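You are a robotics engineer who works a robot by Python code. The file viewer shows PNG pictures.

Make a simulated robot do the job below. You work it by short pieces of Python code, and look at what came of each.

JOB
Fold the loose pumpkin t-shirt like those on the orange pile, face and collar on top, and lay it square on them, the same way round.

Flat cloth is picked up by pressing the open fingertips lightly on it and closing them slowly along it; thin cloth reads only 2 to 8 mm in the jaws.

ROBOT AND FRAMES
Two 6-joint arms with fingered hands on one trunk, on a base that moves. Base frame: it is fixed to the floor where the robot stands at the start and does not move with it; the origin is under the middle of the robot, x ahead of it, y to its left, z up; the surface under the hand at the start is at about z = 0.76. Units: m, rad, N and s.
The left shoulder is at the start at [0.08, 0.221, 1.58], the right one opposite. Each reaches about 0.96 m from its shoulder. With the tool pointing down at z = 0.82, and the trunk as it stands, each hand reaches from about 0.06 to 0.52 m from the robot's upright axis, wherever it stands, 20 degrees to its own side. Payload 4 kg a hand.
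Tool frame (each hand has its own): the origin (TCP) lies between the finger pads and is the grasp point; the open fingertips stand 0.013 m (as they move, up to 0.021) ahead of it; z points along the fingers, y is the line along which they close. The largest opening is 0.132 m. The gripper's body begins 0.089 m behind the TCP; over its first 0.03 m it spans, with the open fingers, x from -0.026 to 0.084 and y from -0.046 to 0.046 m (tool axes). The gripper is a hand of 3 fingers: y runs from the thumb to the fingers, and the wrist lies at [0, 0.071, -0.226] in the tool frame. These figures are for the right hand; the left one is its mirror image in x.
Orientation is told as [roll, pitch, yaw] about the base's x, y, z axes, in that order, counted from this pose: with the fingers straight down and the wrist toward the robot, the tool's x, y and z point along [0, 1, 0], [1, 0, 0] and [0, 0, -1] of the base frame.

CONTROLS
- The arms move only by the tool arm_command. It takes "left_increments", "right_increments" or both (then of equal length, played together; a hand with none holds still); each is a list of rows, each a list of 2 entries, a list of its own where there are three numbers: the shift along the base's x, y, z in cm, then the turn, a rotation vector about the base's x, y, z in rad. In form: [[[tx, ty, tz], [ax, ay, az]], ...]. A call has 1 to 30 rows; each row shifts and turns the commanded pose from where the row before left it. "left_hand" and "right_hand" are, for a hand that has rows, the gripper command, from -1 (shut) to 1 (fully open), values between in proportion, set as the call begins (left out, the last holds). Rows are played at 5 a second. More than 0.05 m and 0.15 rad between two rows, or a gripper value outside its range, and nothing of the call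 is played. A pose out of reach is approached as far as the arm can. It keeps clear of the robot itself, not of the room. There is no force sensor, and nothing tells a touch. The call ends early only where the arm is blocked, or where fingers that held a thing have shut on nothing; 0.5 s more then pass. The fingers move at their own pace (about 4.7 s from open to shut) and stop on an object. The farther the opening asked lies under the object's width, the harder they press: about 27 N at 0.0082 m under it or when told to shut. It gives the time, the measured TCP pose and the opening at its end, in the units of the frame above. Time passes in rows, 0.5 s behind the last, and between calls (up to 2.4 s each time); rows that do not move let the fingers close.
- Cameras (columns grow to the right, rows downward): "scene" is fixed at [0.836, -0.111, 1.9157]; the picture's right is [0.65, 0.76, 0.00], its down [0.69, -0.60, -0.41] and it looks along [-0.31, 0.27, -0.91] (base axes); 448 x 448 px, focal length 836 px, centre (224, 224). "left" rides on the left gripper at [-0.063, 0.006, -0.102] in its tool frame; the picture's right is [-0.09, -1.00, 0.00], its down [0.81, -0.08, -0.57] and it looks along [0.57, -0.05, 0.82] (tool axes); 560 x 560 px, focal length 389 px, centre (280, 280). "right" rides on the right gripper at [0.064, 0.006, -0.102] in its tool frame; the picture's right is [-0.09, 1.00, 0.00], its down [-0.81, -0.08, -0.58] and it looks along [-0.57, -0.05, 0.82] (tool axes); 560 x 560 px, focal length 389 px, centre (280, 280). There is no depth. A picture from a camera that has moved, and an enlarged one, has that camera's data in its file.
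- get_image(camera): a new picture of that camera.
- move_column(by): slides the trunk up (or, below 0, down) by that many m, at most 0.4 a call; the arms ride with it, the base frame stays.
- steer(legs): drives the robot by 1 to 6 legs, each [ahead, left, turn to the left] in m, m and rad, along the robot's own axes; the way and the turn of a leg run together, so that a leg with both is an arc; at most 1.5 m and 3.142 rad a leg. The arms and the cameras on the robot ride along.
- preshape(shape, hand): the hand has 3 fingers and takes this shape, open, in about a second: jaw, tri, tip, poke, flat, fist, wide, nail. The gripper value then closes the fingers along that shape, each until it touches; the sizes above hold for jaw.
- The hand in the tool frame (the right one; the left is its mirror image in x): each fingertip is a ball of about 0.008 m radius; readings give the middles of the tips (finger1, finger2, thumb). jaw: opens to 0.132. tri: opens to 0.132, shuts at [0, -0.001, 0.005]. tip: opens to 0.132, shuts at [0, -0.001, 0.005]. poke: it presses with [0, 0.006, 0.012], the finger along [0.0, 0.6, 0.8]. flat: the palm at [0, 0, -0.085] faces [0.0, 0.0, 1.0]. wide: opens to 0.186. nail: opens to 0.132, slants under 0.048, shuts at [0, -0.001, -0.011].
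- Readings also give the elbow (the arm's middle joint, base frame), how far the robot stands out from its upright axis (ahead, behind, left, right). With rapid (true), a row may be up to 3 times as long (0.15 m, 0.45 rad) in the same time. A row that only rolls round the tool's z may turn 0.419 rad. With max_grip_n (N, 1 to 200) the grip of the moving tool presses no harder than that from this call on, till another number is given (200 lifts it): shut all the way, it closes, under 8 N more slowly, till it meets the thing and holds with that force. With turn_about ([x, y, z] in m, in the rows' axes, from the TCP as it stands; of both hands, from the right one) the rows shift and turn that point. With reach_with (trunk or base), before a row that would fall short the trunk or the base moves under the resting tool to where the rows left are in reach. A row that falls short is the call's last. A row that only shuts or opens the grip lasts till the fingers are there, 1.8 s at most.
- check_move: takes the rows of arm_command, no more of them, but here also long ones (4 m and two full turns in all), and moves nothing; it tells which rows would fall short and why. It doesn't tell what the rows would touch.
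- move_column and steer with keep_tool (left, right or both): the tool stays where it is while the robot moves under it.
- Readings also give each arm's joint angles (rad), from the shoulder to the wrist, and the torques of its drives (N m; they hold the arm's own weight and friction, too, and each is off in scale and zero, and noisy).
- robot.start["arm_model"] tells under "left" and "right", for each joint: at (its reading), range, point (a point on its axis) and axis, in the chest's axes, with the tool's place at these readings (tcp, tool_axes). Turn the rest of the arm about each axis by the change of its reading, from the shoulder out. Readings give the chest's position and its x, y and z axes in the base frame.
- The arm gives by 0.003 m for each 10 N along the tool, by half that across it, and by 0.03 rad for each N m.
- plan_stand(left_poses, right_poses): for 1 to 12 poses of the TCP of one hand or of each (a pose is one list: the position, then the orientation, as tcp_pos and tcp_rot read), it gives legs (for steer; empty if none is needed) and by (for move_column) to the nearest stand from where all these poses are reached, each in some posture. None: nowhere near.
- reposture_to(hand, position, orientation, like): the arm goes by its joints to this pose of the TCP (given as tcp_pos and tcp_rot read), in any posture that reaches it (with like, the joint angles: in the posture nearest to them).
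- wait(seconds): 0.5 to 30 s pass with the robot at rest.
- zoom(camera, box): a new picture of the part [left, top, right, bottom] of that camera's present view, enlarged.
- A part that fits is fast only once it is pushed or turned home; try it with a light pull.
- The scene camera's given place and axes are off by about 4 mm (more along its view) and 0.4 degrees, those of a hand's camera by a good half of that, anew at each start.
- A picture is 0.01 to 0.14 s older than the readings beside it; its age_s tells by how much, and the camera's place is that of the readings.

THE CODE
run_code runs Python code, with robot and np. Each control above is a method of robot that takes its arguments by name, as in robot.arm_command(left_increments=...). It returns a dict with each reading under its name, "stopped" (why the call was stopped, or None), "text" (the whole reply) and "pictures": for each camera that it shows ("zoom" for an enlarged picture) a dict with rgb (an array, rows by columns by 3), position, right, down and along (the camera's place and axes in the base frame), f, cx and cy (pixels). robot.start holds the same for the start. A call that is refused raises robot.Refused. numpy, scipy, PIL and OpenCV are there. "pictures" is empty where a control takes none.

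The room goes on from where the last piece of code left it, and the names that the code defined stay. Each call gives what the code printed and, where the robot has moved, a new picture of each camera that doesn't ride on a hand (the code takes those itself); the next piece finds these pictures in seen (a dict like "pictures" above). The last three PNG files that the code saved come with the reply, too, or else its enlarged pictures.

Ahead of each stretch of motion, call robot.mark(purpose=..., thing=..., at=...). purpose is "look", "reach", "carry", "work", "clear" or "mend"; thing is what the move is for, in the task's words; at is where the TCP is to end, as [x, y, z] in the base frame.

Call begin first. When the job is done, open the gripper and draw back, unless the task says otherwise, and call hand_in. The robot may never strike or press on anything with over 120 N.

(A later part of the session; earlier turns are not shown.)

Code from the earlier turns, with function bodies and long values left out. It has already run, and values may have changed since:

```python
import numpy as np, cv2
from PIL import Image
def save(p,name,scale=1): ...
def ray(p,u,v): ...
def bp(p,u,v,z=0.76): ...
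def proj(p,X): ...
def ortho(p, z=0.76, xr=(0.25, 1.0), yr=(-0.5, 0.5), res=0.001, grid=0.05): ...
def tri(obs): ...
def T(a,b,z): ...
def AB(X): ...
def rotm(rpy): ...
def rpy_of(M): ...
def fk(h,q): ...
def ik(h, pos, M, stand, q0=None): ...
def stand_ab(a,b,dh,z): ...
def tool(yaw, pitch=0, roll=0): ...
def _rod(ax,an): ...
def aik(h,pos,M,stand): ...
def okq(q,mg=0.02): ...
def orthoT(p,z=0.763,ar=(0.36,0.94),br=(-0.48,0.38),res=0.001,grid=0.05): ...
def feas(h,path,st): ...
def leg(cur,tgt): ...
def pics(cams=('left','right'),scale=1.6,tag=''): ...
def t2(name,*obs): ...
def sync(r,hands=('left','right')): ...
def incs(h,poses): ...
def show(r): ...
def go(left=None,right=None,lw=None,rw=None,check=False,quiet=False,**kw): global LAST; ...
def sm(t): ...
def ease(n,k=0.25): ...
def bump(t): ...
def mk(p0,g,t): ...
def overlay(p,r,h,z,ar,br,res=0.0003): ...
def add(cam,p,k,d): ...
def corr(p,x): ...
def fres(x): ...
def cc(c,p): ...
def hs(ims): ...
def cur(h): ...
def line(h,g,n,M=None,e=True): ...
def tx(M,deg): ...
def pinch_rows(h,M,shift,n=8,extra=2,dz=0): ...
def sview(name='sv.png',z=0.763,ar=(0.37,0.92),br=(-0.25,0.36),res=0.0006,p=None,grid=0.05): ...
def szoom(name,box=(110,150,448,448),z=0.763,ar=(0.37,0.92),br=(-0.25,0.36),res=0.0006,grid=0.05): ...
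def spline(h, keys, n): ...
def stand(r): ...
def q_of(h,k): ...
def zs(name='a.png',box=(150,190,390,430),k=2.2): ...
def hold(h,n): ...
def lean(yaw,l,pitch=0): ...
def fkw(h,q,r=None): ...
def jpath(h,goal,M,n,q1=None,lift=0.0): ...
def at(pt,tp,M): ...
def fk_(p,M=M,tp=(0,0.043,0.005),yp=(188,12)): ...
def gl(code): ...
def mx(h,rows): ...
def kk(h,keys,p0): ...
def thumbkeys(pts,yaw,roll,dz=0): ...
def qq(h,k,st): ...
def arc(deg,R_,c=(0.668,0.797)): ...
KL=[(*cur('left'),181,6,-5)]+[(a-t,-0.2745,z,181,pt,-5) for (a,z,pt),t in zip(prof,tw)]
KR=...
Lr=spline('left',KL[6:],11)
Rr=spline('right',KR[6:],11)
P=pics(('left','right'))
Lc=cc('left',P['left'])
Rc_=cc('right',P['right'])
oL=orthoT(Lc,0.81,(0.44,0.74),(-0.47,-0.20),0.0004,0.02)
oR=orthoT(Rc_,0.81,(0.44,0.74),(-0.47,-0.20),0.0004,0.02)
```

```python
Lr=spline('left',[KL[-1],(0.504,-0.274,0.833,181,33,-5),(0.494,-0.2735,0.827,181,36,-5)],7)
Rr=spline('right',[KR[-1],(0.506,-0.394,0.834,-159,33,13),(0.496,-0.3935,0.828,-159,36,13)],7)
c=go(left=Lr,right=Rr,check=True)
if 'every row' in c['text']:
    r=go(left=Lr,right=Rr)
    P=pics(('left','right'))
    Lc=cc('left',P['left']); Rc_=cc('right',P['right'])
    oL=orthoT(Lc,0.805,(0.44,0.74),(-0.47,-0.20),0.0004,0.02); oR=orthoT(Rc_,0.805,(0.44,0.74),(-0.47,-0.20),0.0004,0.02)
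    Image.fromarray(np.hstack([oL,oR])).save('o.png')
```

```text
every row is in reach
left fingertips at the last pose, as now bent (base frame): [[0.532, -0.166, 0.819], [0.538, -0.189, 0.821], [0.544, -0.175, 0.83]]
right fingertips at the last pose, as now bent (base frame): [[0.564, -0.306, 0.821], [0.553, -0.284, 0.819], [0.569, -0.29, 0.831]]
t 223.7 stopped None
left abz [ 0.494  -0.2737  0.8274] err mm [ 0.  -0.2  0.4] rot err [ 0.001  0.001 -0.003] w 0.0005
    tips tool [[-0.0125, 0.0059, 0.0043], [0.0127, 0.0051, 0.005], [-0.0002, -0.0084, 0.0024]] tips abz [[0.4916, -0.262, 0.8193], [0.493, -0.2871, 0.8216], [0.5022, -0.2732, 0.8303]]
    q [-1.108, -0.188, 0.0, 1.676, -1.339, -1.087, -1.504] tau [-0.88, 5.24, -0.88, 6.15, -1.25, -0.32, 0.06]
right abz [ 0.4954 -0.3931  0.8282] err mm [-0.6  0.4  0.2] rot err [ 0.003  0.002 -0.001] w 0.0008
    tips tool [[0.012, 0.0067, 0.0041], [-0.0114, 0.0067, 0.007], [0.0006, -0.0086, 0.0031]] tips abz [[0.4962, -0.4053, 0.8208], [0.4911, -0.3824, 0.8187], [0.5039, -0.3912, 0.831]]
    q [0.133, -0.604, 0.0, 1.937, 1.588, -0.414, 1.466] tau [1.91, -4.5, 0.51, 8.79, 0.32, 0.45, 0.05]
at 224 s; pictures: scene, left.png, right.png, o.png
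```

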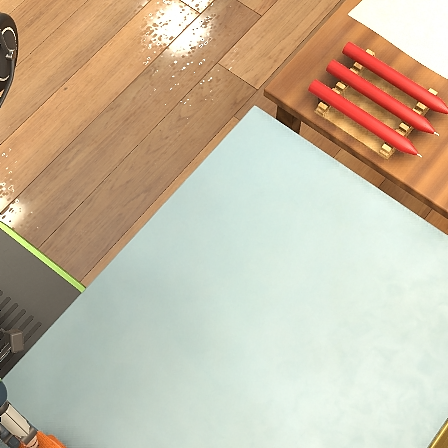

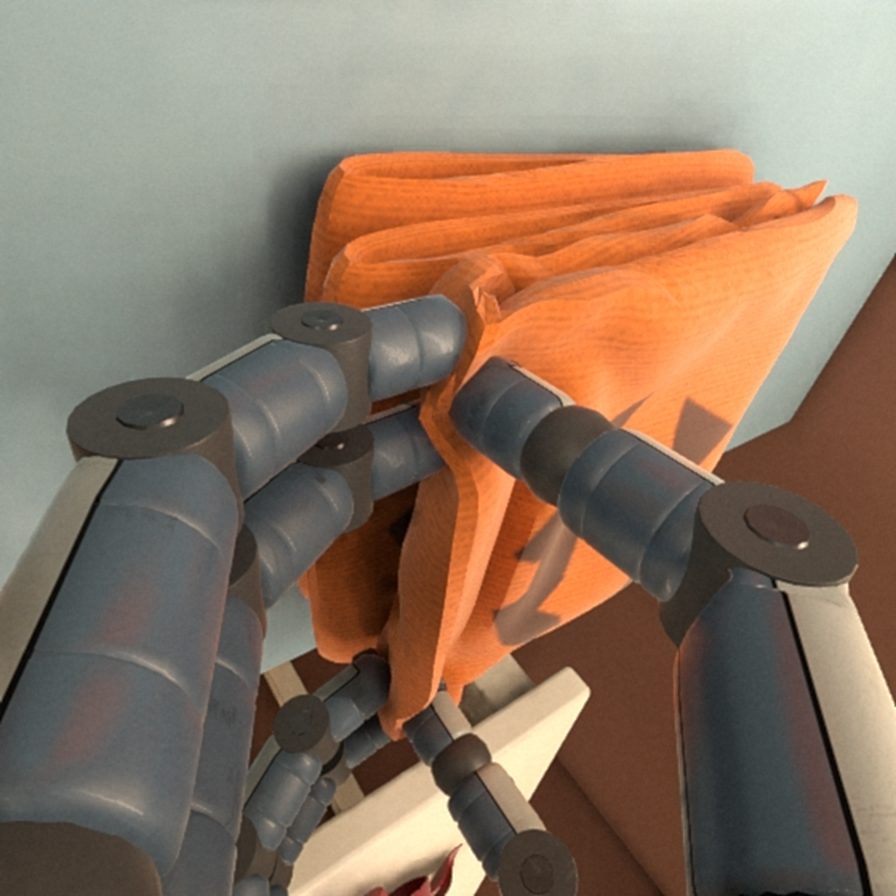

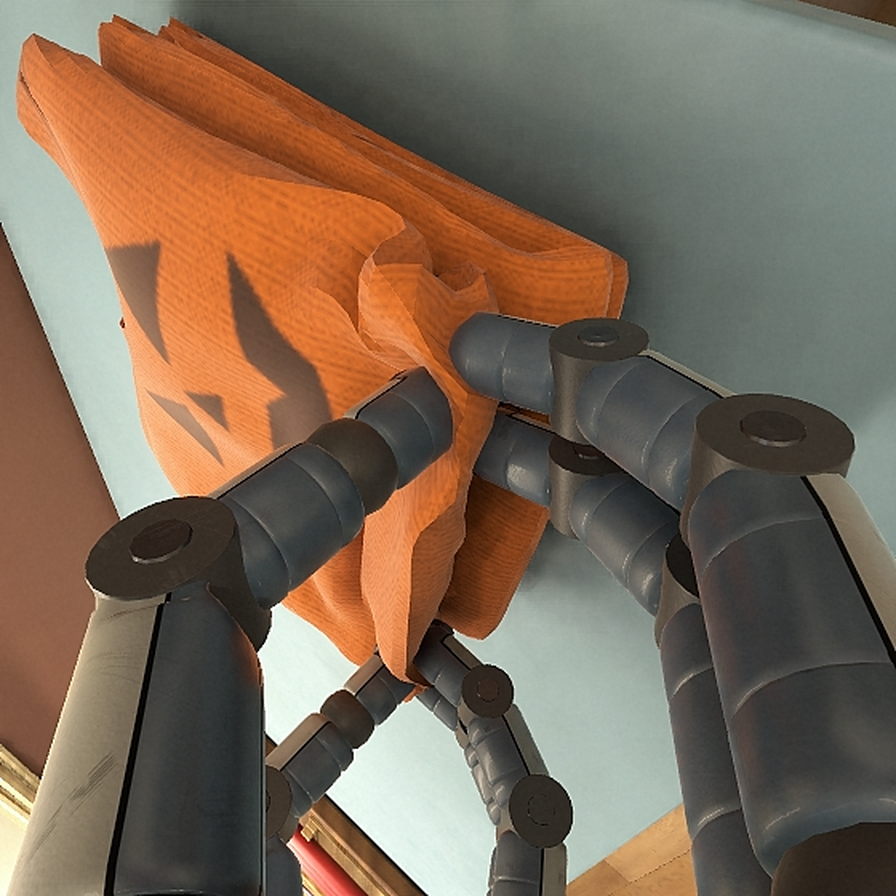

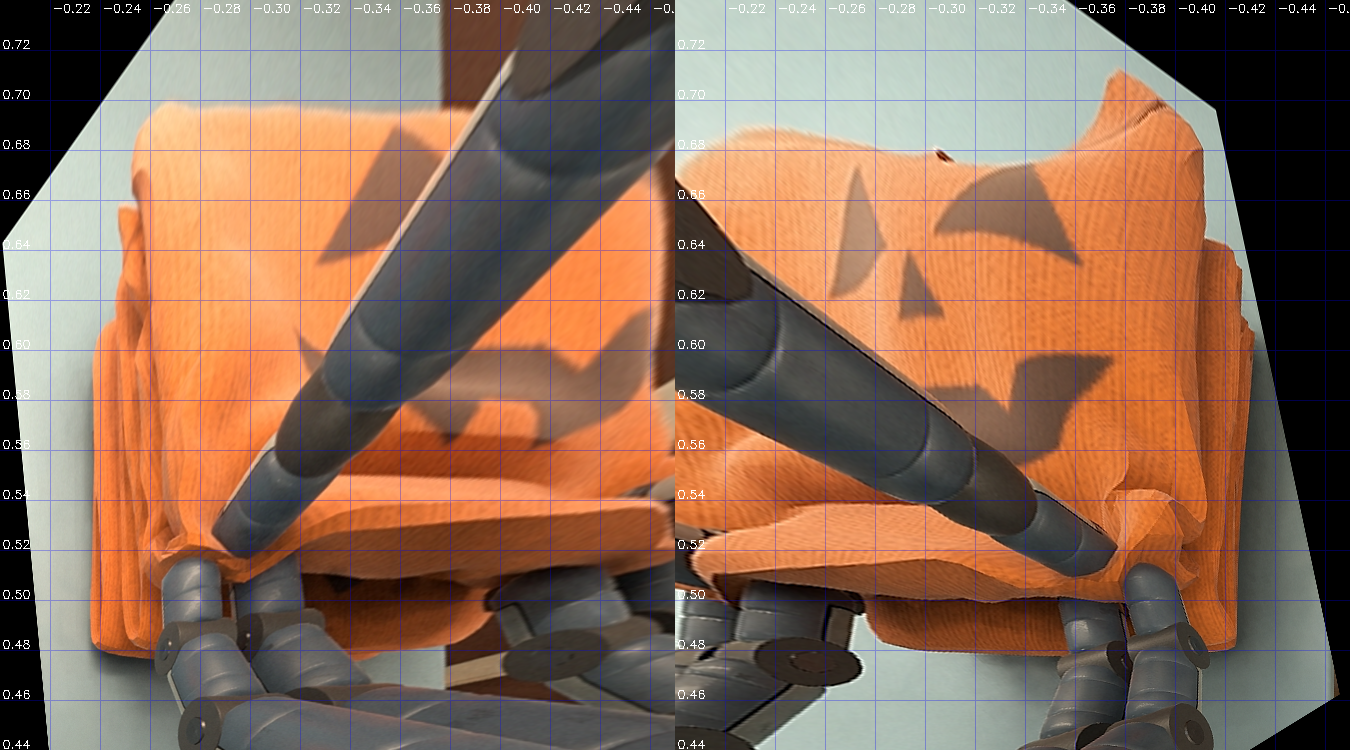

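```python
t2('left eye apex (pile 0.606,-0.306)',(Lc,732/1.6,434/1.6),(Rc_,147/1.6,392/1.6))
t2('left eye outer (pile 0.573,-0.289)',(Lc,686/1.6,398/1.6),(Rc_,224/1.6,464/1.6))
for nm,c_,u,v in [('Lsh',Lc,853,200),('Lhem',Lc,826,180),('Lpile top sh',Lc,778,186),('Lpile nose corner',Lc,345,248),('Rsh',Rc_,33,35),('Rpile top hem',Rc_,110,15),('Rcollar',Rc_,17,105),('Rpile nose',Rc_,610,262)]:
    print(nm,[np.round(AB(bp(c_,u/1.6,v/1.6,z))[:2],3).tolist() for z in (0.785,0.79,0.80,0.81,0.82)])
```

```text
left eye apex (pile 0.606,-0.306) [ 0.6205 -0.3202  0.8303] [0.0014 0.0014]
left eye outer (pile 0.573,-0.289) [ 0.5908 -0.3014  0.824 ] [0.0012 0.0012]
Lsh [[0.737, -0.265], [0.724, -0.262], [0.697, -0.257], [0.671, -0.252], [0.645, -0.247]]
Lhem [[0.703, -0.255], [0.691, -0.253], [0.668, -0.249], [0.644, -0.245], [0.621, -0.241]]
Lpile top sh [[0.669, -0.256], [0.658, -0.254], [0.638, -0.25], [0.617, -0.245], [0.597, -0.241]]
Lpile nose corner [[0.496, -0.261], [0.493, -0.259], [0.487, -0.254], [0.482, -0.25], [0.476, -0.245]]
Rsh [[0.727, -0.398], [0.716, -0.401], [0.693, -0.407], [0.67, -0.414], [0.647, -0.42]]
Rpile top hem [[0.671, -0.416], [0.662, -0.419], [0.643, -0.424], [0.625, -0.428], [0.607, -0.433]]
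Rcollar [[0.761, -0.364], [0.748, -0.369], [0.722, -0.378], [0.697, -0.387], [0.671, -0.396]]
Rpile nose [[0.491, -0.412], [0.49, -0.415], [0.486, -0.42], [0.483, -0.425], [0.48, -0.43]]
at 224 s; pictures: none, as the robot has not moved
```

```python
robot.mark(purpose='clear',thing='folded pumpkin t-shirt on the pile',at=T(0.44,-0.27,0.87).tolist())
r=go(left=hold('left',6),right=hold('right',6),lw=0.018,rw=0.018)
P=pics(('left','right'))
```

```text
t 226.0 stopped None
left abz [ 0.4931 -0.2738  0.8271] err mm [-0.9 -0.3  0.1] rot err [ 0.001  0.001 -0.001] w 0.014
    tips tool [[-0.0118, 0.0136, 0.0051], [0.0126, 0.0139, 0.0056], [0.0003, -0.0143, 0.004]] tips abz [[0.4849, -0.2633, 0.8139], [0.4853, -0.2876, 0.8157], [0.507, -0.2734, 0.8322]]
    q [-1.11, -0.188, 0.0, 1.676, -1.339, -1.091, -1.503] tau [-1.34, 5.79, -0.49, 6.86, -1.08, 0.3, 0.12]
right abz [ 0.4952 -0.3934  0.8281] err mm [-0.8  0.1  0.1] rot err [ 0.003  0.002 -0.003] w 0.0179
    tips tool [[0.0117, 0.018, 0.005], [-0.0124, 0.0167, 0.0046], [-0.0002, -0.0191, 0.0034]] tips abz [[0.4879, -0.4077, 0.813], [0.4817, -0.3844, 0.8143], [0.5116, -0.3883, 0.8372]]
    q [0.134, -0.604, 0.0, 1.937, 1.588, -0.415, 1.466] tau [1.36, -2.78, -0.15, 8.55, 0.56, -0.04, 0.13]
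at 228 s; pictures: scene, left.png, right.png
```

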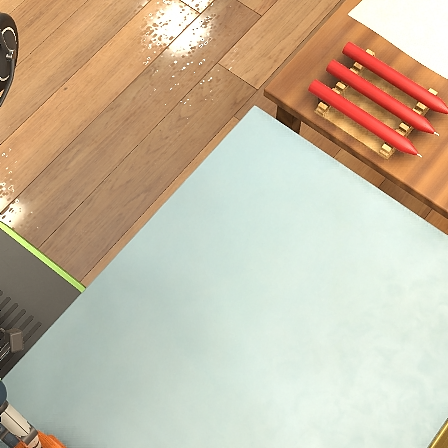

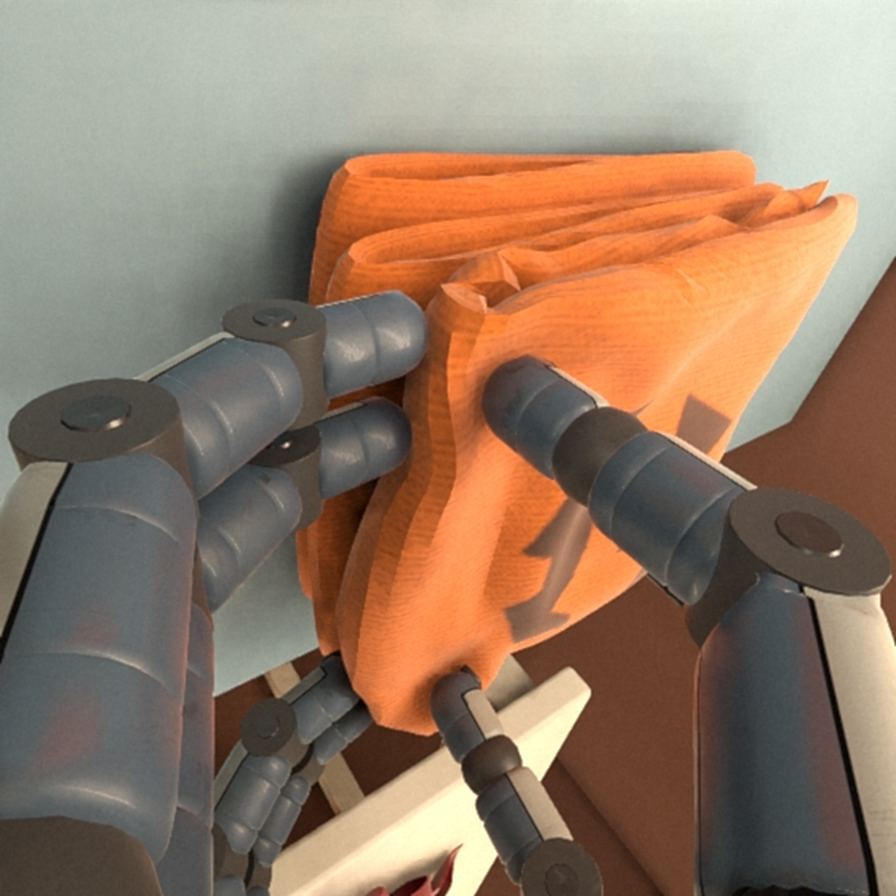

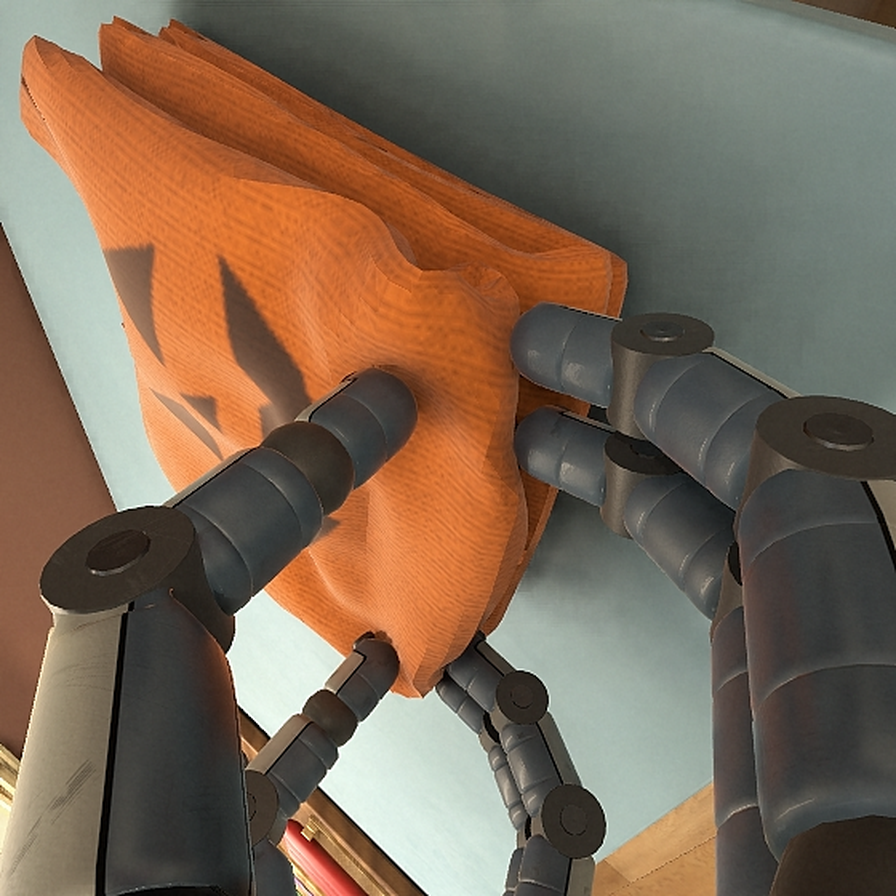

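```python
th=(0,-0.0145,0.004)
KL=[(*cur('left'),181,36,-5)]+thumbkeys([(0.502,-0.273,0.829,25),(0.498,-0.273,0.822,16),(0.497,-0.273,0.814,12),(0.496,-0.272,0.826,11),(0.497,-0.262,0.87,11),(0.51,-0.245,0.925,12)],181,[-5]*6)
th=(0,-0.019,0.0035)
KR=[(*cur('right'),-159,36,13)]+thumbkeys([(0.506,-0.390,0.832,26),(0.501,-0.392,0.823,17),(0.499,-0.393,0.814,13),(0.498,-0.394,0.826,12),(0.499,-0.404,0.87,12),(0.512,-0.42,0.925,12)],-159,[12,11,10,10,9,8],0.0005)
Lr=spline('left',KL,20); Rr=spline('right',KR,20)
print(mx('left',Lr),mx('right',Rr)); print([q_of('right',k) for k in KR])
c=go(left=Lr,right=Rr,check=True)
if 'every row' in c['text']:
    r=go(left=Lr,right=Rr)
    P=pics(('left','right'))
    Lc=cc('left',P['left']); Rc_=cc('right',P['right'])
    oL=orthoT(Lc,0.815,(0.44,0.74),(-0.47,-0.20),0.0004,0.02); oR=orthoT(Rc_,0.815,(0.44,0.74),(-0.47,-0.20),0.0004,0.02)
    Image.fromarray(np.hstack([oL,oR])).save('o.png')
```

```text
(np.float64(1.87), np.float64(0.063)) (np.float64(1.87), np.float64(0.062))
[array([ 0.15, -0.6 ,  0.  ,  1.93,  1.58, -0.43,  1.46]), array([ 0.17, -0.57,  0.  ,  2.01,  1.05, -0.55,  2.  ]), array([ 0.17, -0.52,  0.  ,  2.03,  0.78, -0.71,  2.27]), array([ 0.16, -0.49,  0.  ,  2.02,  0.69, -0.77,  2.36]), array([ 0.16, -0.48,  0.  ,  2.06,  0.66, -0.82,  2.4 ]), array([ 0.2 , -0.48,  0.  ,  2.19,  0.6 , -0.95,  2.47]), array([ 0.24, -0.42,  0.  ,  2.31,  0.56, -1.13,  2.54])]
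every row is in reach
left fingertips at the last pose, as now bent (base frame): [[0.518, -0.14, 0.917], [0.521, -0.164, 0.919], [0.548, -0.145, 0.925]]
right fingertips at the last pose, as now bent (base frame): [[0.557, -0.345, 0.914], [0.545, -0.324, 0.916], [0.581, -0.317, 0.925]]
t 235.3 stopped None
left abz [ 0.4949 -0.2448  0.9262] err mm [-0.1  0.4  0.3] rot err [-0.003 -0.001 -0.001] w 0.0177
    tips tool [[-0.0124, 0.0165, 0.0048], [0.0121, 0.0173, 0.0052], [-0.0001, -0.0177, 0.0043]] tips abz [[0.4796, -0.2335, 0.917], [0.4793, -0.2579, 0.9187], [0.5131, -0.2445, 0.9257]]
    q [-0.848, -0.134, 0.0, 2.105, -0.621, -1.292, -2.276] tau [-0.88, 8.79, -0.41, 6.82, -0.64, 0.6, 0.3]
right abz [ 0.493  -0.4263  0.9246] err mm [-0.9  0.4  0.3] rot err [ 0.003  0.001 -0.003] w 0.0179
    tips tool [[0.0117, 0.018, 0.005], [-0.0124, 0.0167, 0.0046], [0.0002, -0.0173, 0.0041]] tips abz [[0.4817, -0.4424, 0.9147], [0.4744, -0.4195, 0.9168], [0.5098, -0.4204, 0.9248]]
    q [0.227, -0.419, 0.0, 2.318, 0.553, -1.122, 2.553] tau [1.02, 1.53, -0.28, 8.97, 0.43, 0.55, 0.33]
at 235 s; pictures: scene, left.png, right.png, o.png
```

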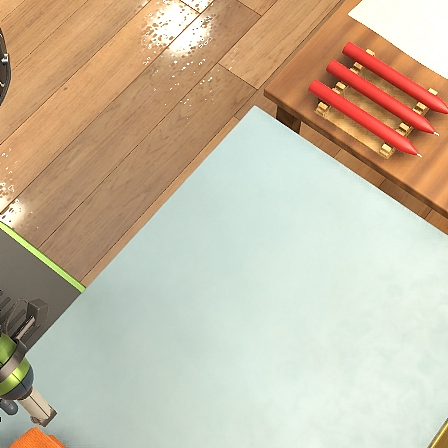

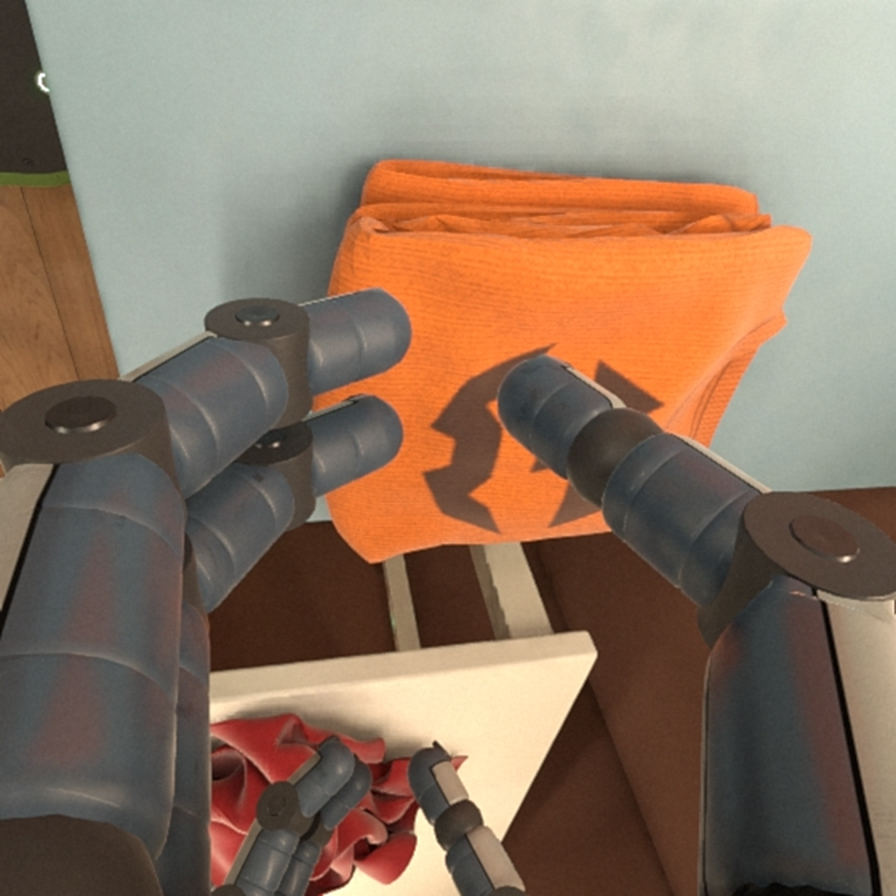

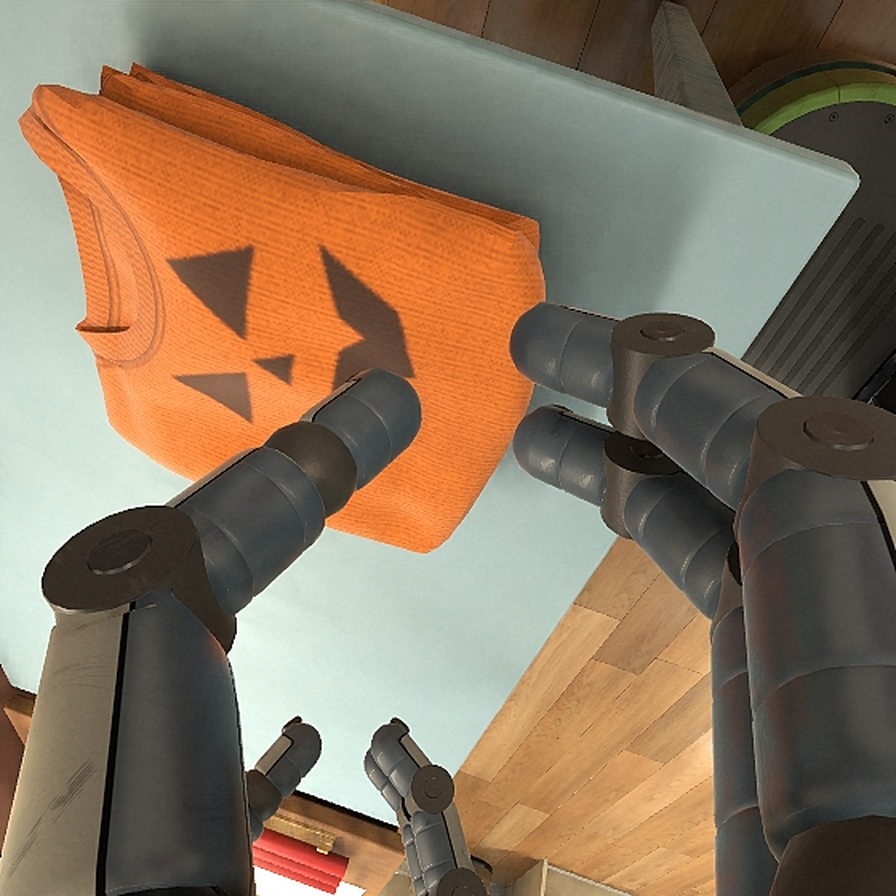

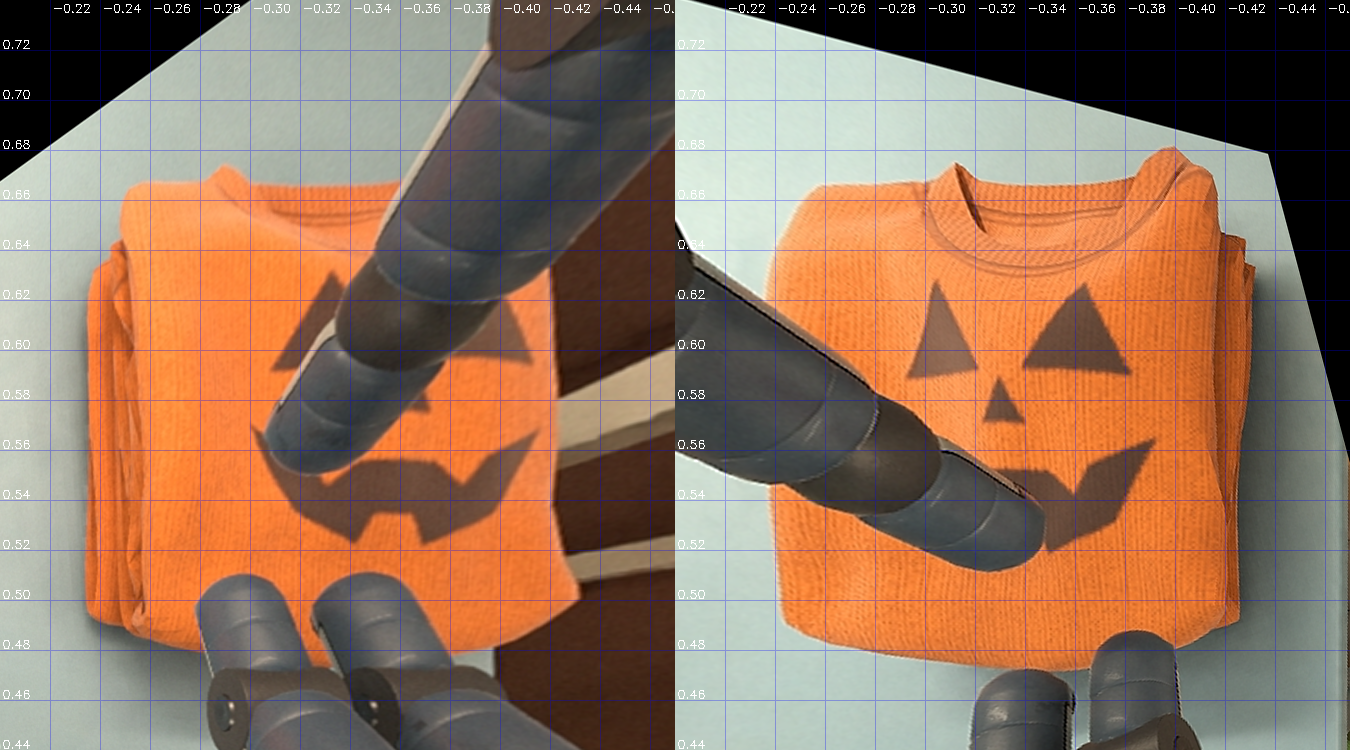

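```python
for nm,l_,r_ in [('left eye apex (pile .606,-.306)',(662,404),(174,376)),('left eye outer (pile .573,-.289)',(599,358),(253,423)),('right eye outer (pile .575,-.380)',(548,528),(254,245)),('right mouth (pile .554,-.388)',(498,534),(319,243)),('left collar tip (pile .683,-.286)',(787,322),(75,328)),('near left corner',(365,218),(428,552)),('near right corner',(371,562),(515,235))]:
    t2(nm,(Lc,l_[0]/1.6,l_[1]/1.6),(Rc_,r_[0]/1.6,r_[1]/1.6))
zl=robot.zoom(camera='left',box=[190,70,520,370])['pictures']['zoom']; save(zl,'lz.png',1.8)
zr=robot.zoom(camera='right',box=[0,20,350,370])['pictures']['zoom']; save(zr,'rz.png',1.8)
```

```text
left eye apex (pile .606,-.306) [ 0.6174 -0.3197  0.8308] [0.0004 0.0004]
left eye outer (pile .573,-.289) [ 0.5851 -0.3013  0.8236] [0.0009 0.0009]
right eye outer (pile .575,-.380) [ 0.5827 -0.3927  0.8322] [0.0008 0.0008]
right mouth (pile .554,-.388) [ 0.5603 -0.3996  0.8283] [0.0001 0.0001]
left collar tip (pile .683,-.286) [ 0.6898 -0.2976  0.799 ] [0.0002 0.0002]
near left corner [ 0.4905 -0.2514  0.8193] [0.0003 0.0003]
near right corner [ 0.499  -0.4216  0.8221] [0.0012 0.0012]
at 235 s; pictures: lz.png, rz.png
```

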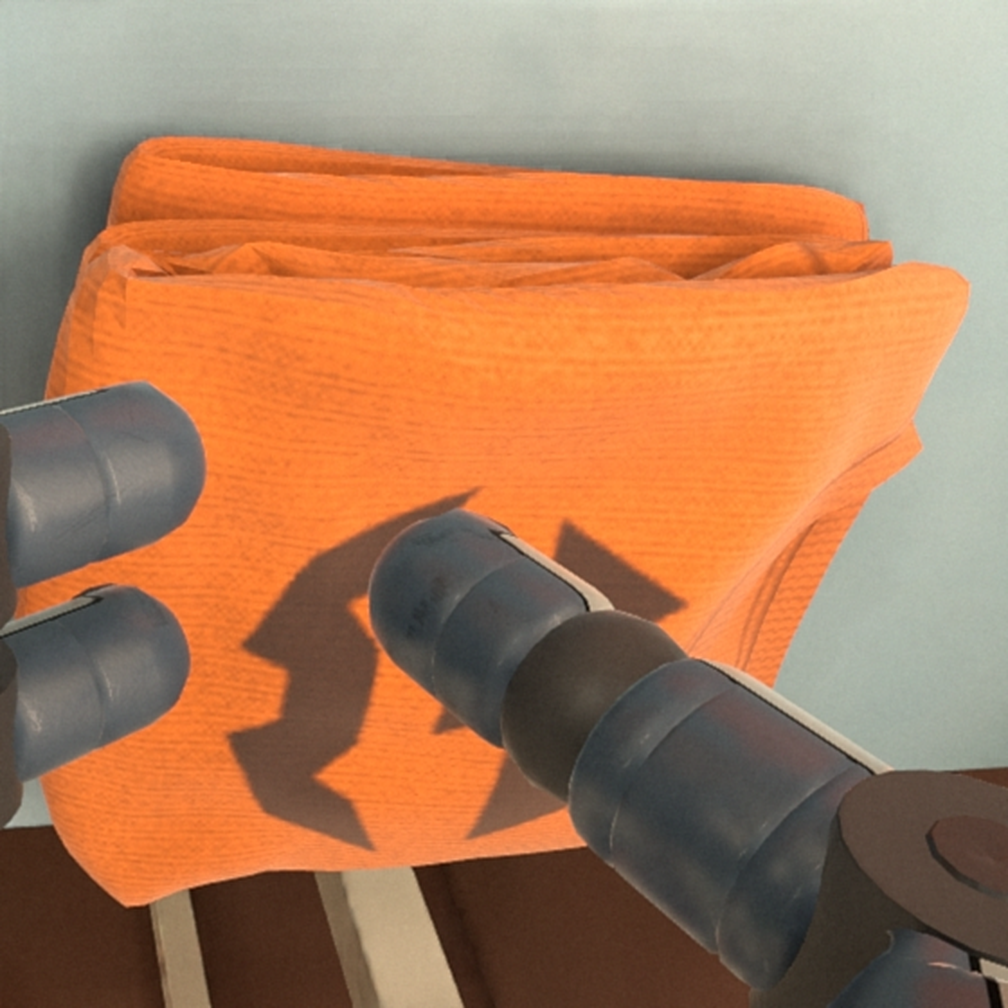

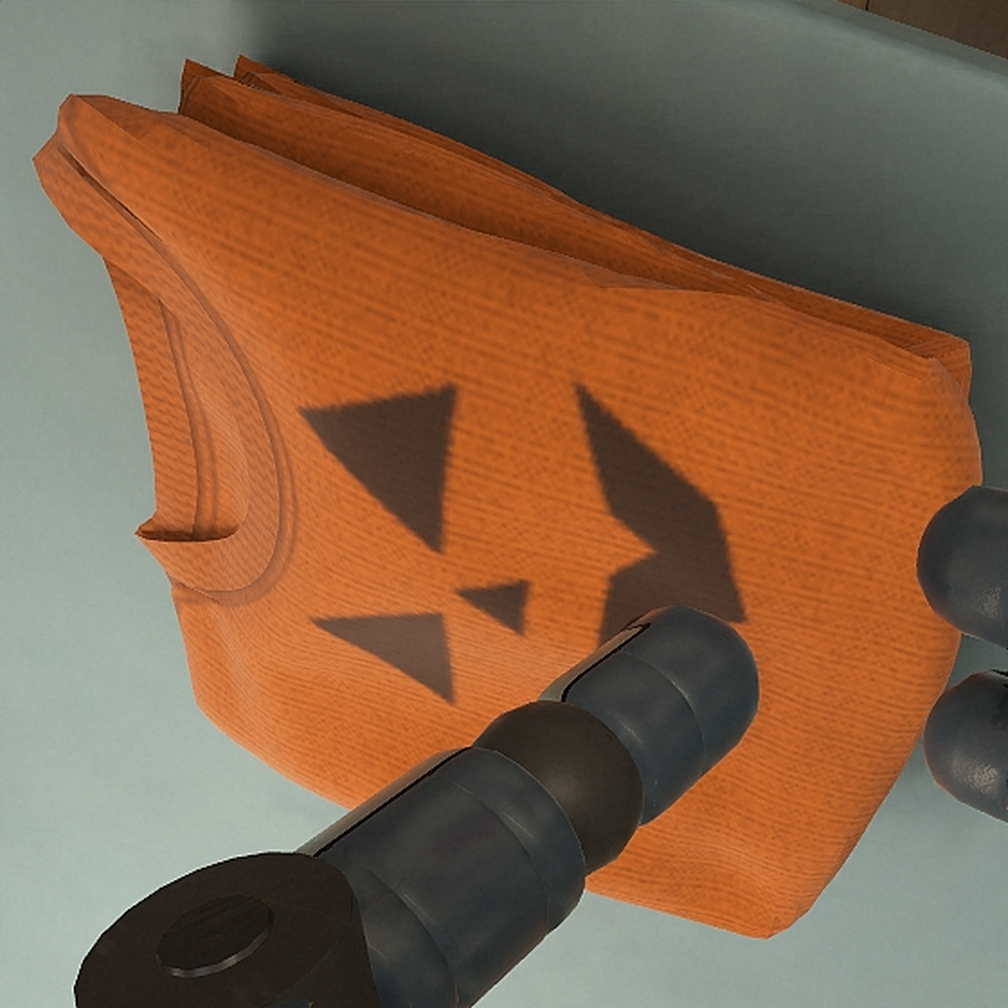

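```python
ZL=cc('left',zl); ZR=cc('right',zr)
for nm,l_,r_ in [('mouth bottom R',(228,737),(745,622)),('notch R',(315,778),(656,553)),('nose R',(434,734),(528,579)),('eye R outer',(467,839),(458,383)),('left shoulder',(968,285),(200,712))]:
    t2(nm,(ZL,l_[0]/1.8,l_[1]/1.8),(ZR,r_[0]/1.8,r_[1]/1.8))
for nm,c_,u,v in [('right collar tip',ZR,35,160),('right shoulder',ZR,70,97),('bottom shirt nose corner',ZL,150,140),('2nd shirt nose corner',ZL,108,230),('2nd shirt hem R',ZR,188,60),('bottom hem R',ZR,241,56)]:
    print(nm,[np.round(AB(bp(c_,u/1.8,v/1.8,z))[:2],3).tolist() for z in (0.77,0.785,0.80,0.815)])
```

```text
mouth bottom R [ 0.5185 -0.3581  0.8271] [0.0008 0.0008]
notch R [ 0.5396 -0.3694  0.8303] [0.0011 0.0011]
nose R [ 0.5652 -0.3542  0.8331] [0.0009 0.0009]
eye R outer [ 0.5829 -0.3926  0.8319] [0.001 0.001]
left shoulder [ 0.6669 -0.2526  0.8128] [0.0003 0.0003]
right collar tip [[0.723, -0.377], [0.709, -0.385], [0.695, -0.392], [0.681, -0.4]]
right shoulder [[0.71, -0.395], [0.697, -0.401], [0.683, -0.408], [0.67, -0.414]]
bottom shirt nose corner [[0.502, -0.248], [0.5, -0.244], [0.498, -0.239], [0.496, -0.235]]
2nd shirt nose corner [[0.494, -0.266], [0.493, -0.261], [0.491, -0.255], [0.49, -0.25]]
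2nd shirt hem R [[0.678, -0.412], [0.666, -0.417], [0.655, -0.423], [0.644, -0.428]]
bottom hem R [[0.664, -0.416], [0.654, -0.422], [0.644, -0.427], [0.633, -0.432]]
at 235 s; pictures: none, as the robot has not moved
```

```python
robot.mark(purpose='clear',thing='orange pile',at=T(0.46,-0.15,0.98).tolist())
Lr=line('left',(0.46,-0.15,0.98),16,tool(184,8,-5)); Rr=line('right',(0.46,-0.50,0.98),16,tool(-159,6,8))
c=go(left=Lr,right=Rr,check=True)
if 'every row' in c['text']:
    r=go(left=Lr,right=Rr,lw=0.132,rw=0.132)
    P=pics(('left','right'))
    Lc=cc('left',P['left']); Rc_=cc('right',P['right'])
    oL=orthoT(Lc,0.82,(0.44,0.74),(-0.47,-0.20),0.0004,0.02); oR=orthoT(Rc_,0.82,(0.44,0.74),(-0.47,-0.20),0.0004,0.02)
    Image.fromarray(np.hstack([oL,oR])).save('o.png')
```

```text
every row is in reach
left fingertips at the last pose, as now bent (base frame): [[0.461, -0.055, 0.972], [0.467, -0.078, 0.974], [0.497, -0.057, 0.978]]
right fingertips at the last pose, as now bent (base frame): [[0.537, -0.424, 0.972], [0.525, -0.403, 0.974], [0.561, -0.395, 0.979]]
t 238.8 stopped None
left abz [ 0.4593 -0.1497  0.9797] err mm [-0.7  0.3 -0.3] rot err [-0.005 -0.003 -0.005] w 0.1313
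    tips tool [[-0.0126, 0.0741, 0.0048], [0.0117, 0.0738, 0.0053], [0.0004, -0.0758, 0.0037]] tips abz [[0.386, -0.1434, 0.9637], [0.3879, -0.1675, 0.9657], [0.5348, -0.1446, 0.9863]]
    q [-0.653, -0.288, 0.0, 2.429, -0.454, -1.424, -2.485] tau [-1.18, 2.16, -0.19, 6.26, -0.38, 0.79, 0.22]
right abz [ 0.4594 -0.4994  0.9806] err mm [-0.6  0.6  0.6] rot err [-0.002 -0.004  0.001] w 0.131
    tips tool [[0.0118, 0.0742, 0.0049], [-0.0118, 0.0744, 0.0047], [0.0002, -0.0751, 0.0042]] tips abz [[0.3954, -0.5351, 0.9636], [0.3867, -0.5132, 0.9659], [0.5296, -0.4732, 0.9877]]
    q [0.553, -0.298, 0.0, 2.436, 0.686, -1.58, 2.475] tau [1.17, 3.31, 0.21, 8.44, 0.7, 0.58, 0.2]
at 239 s; pictures: scene, left.png, right.png, o.png
```

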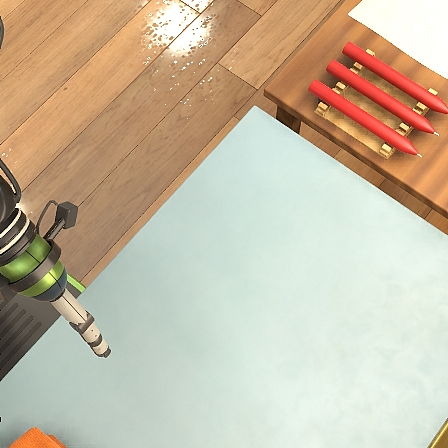

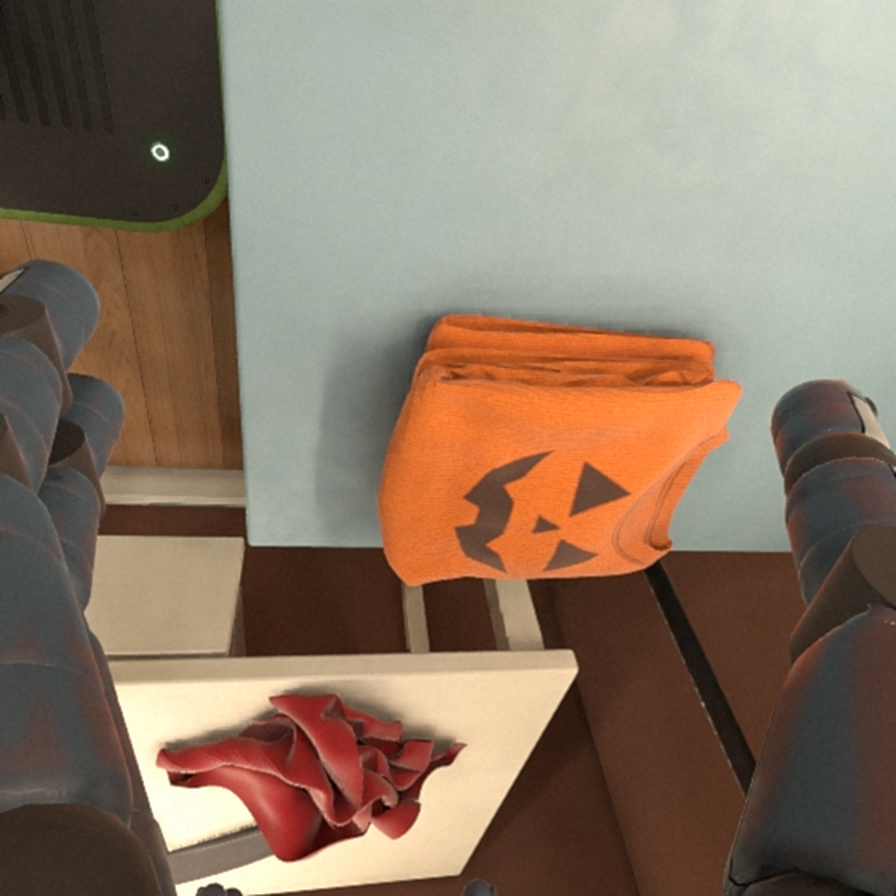

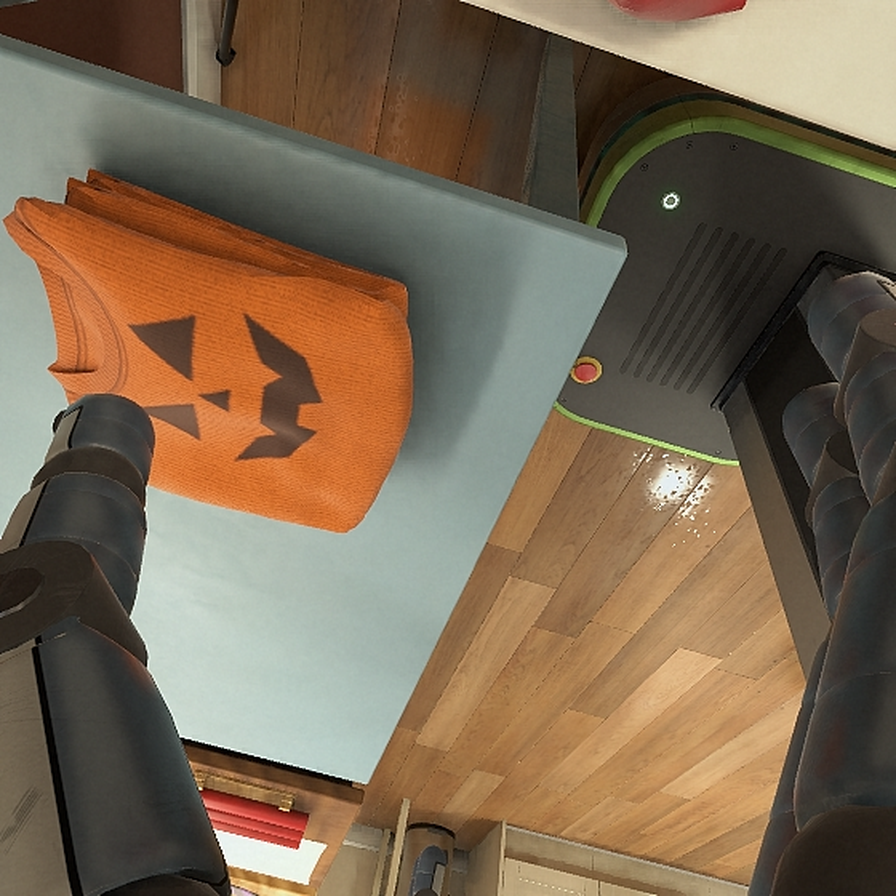

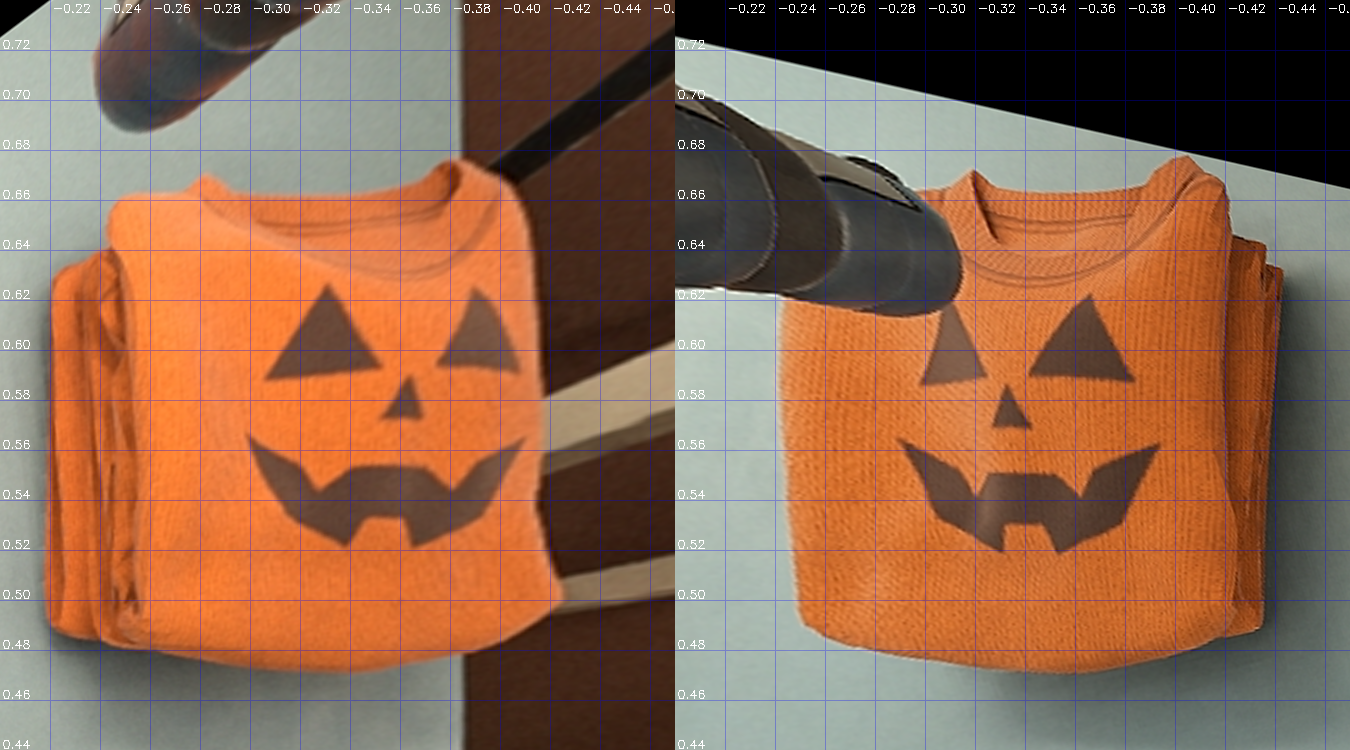

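Request:
hand_in()

```text
Handed in.
```

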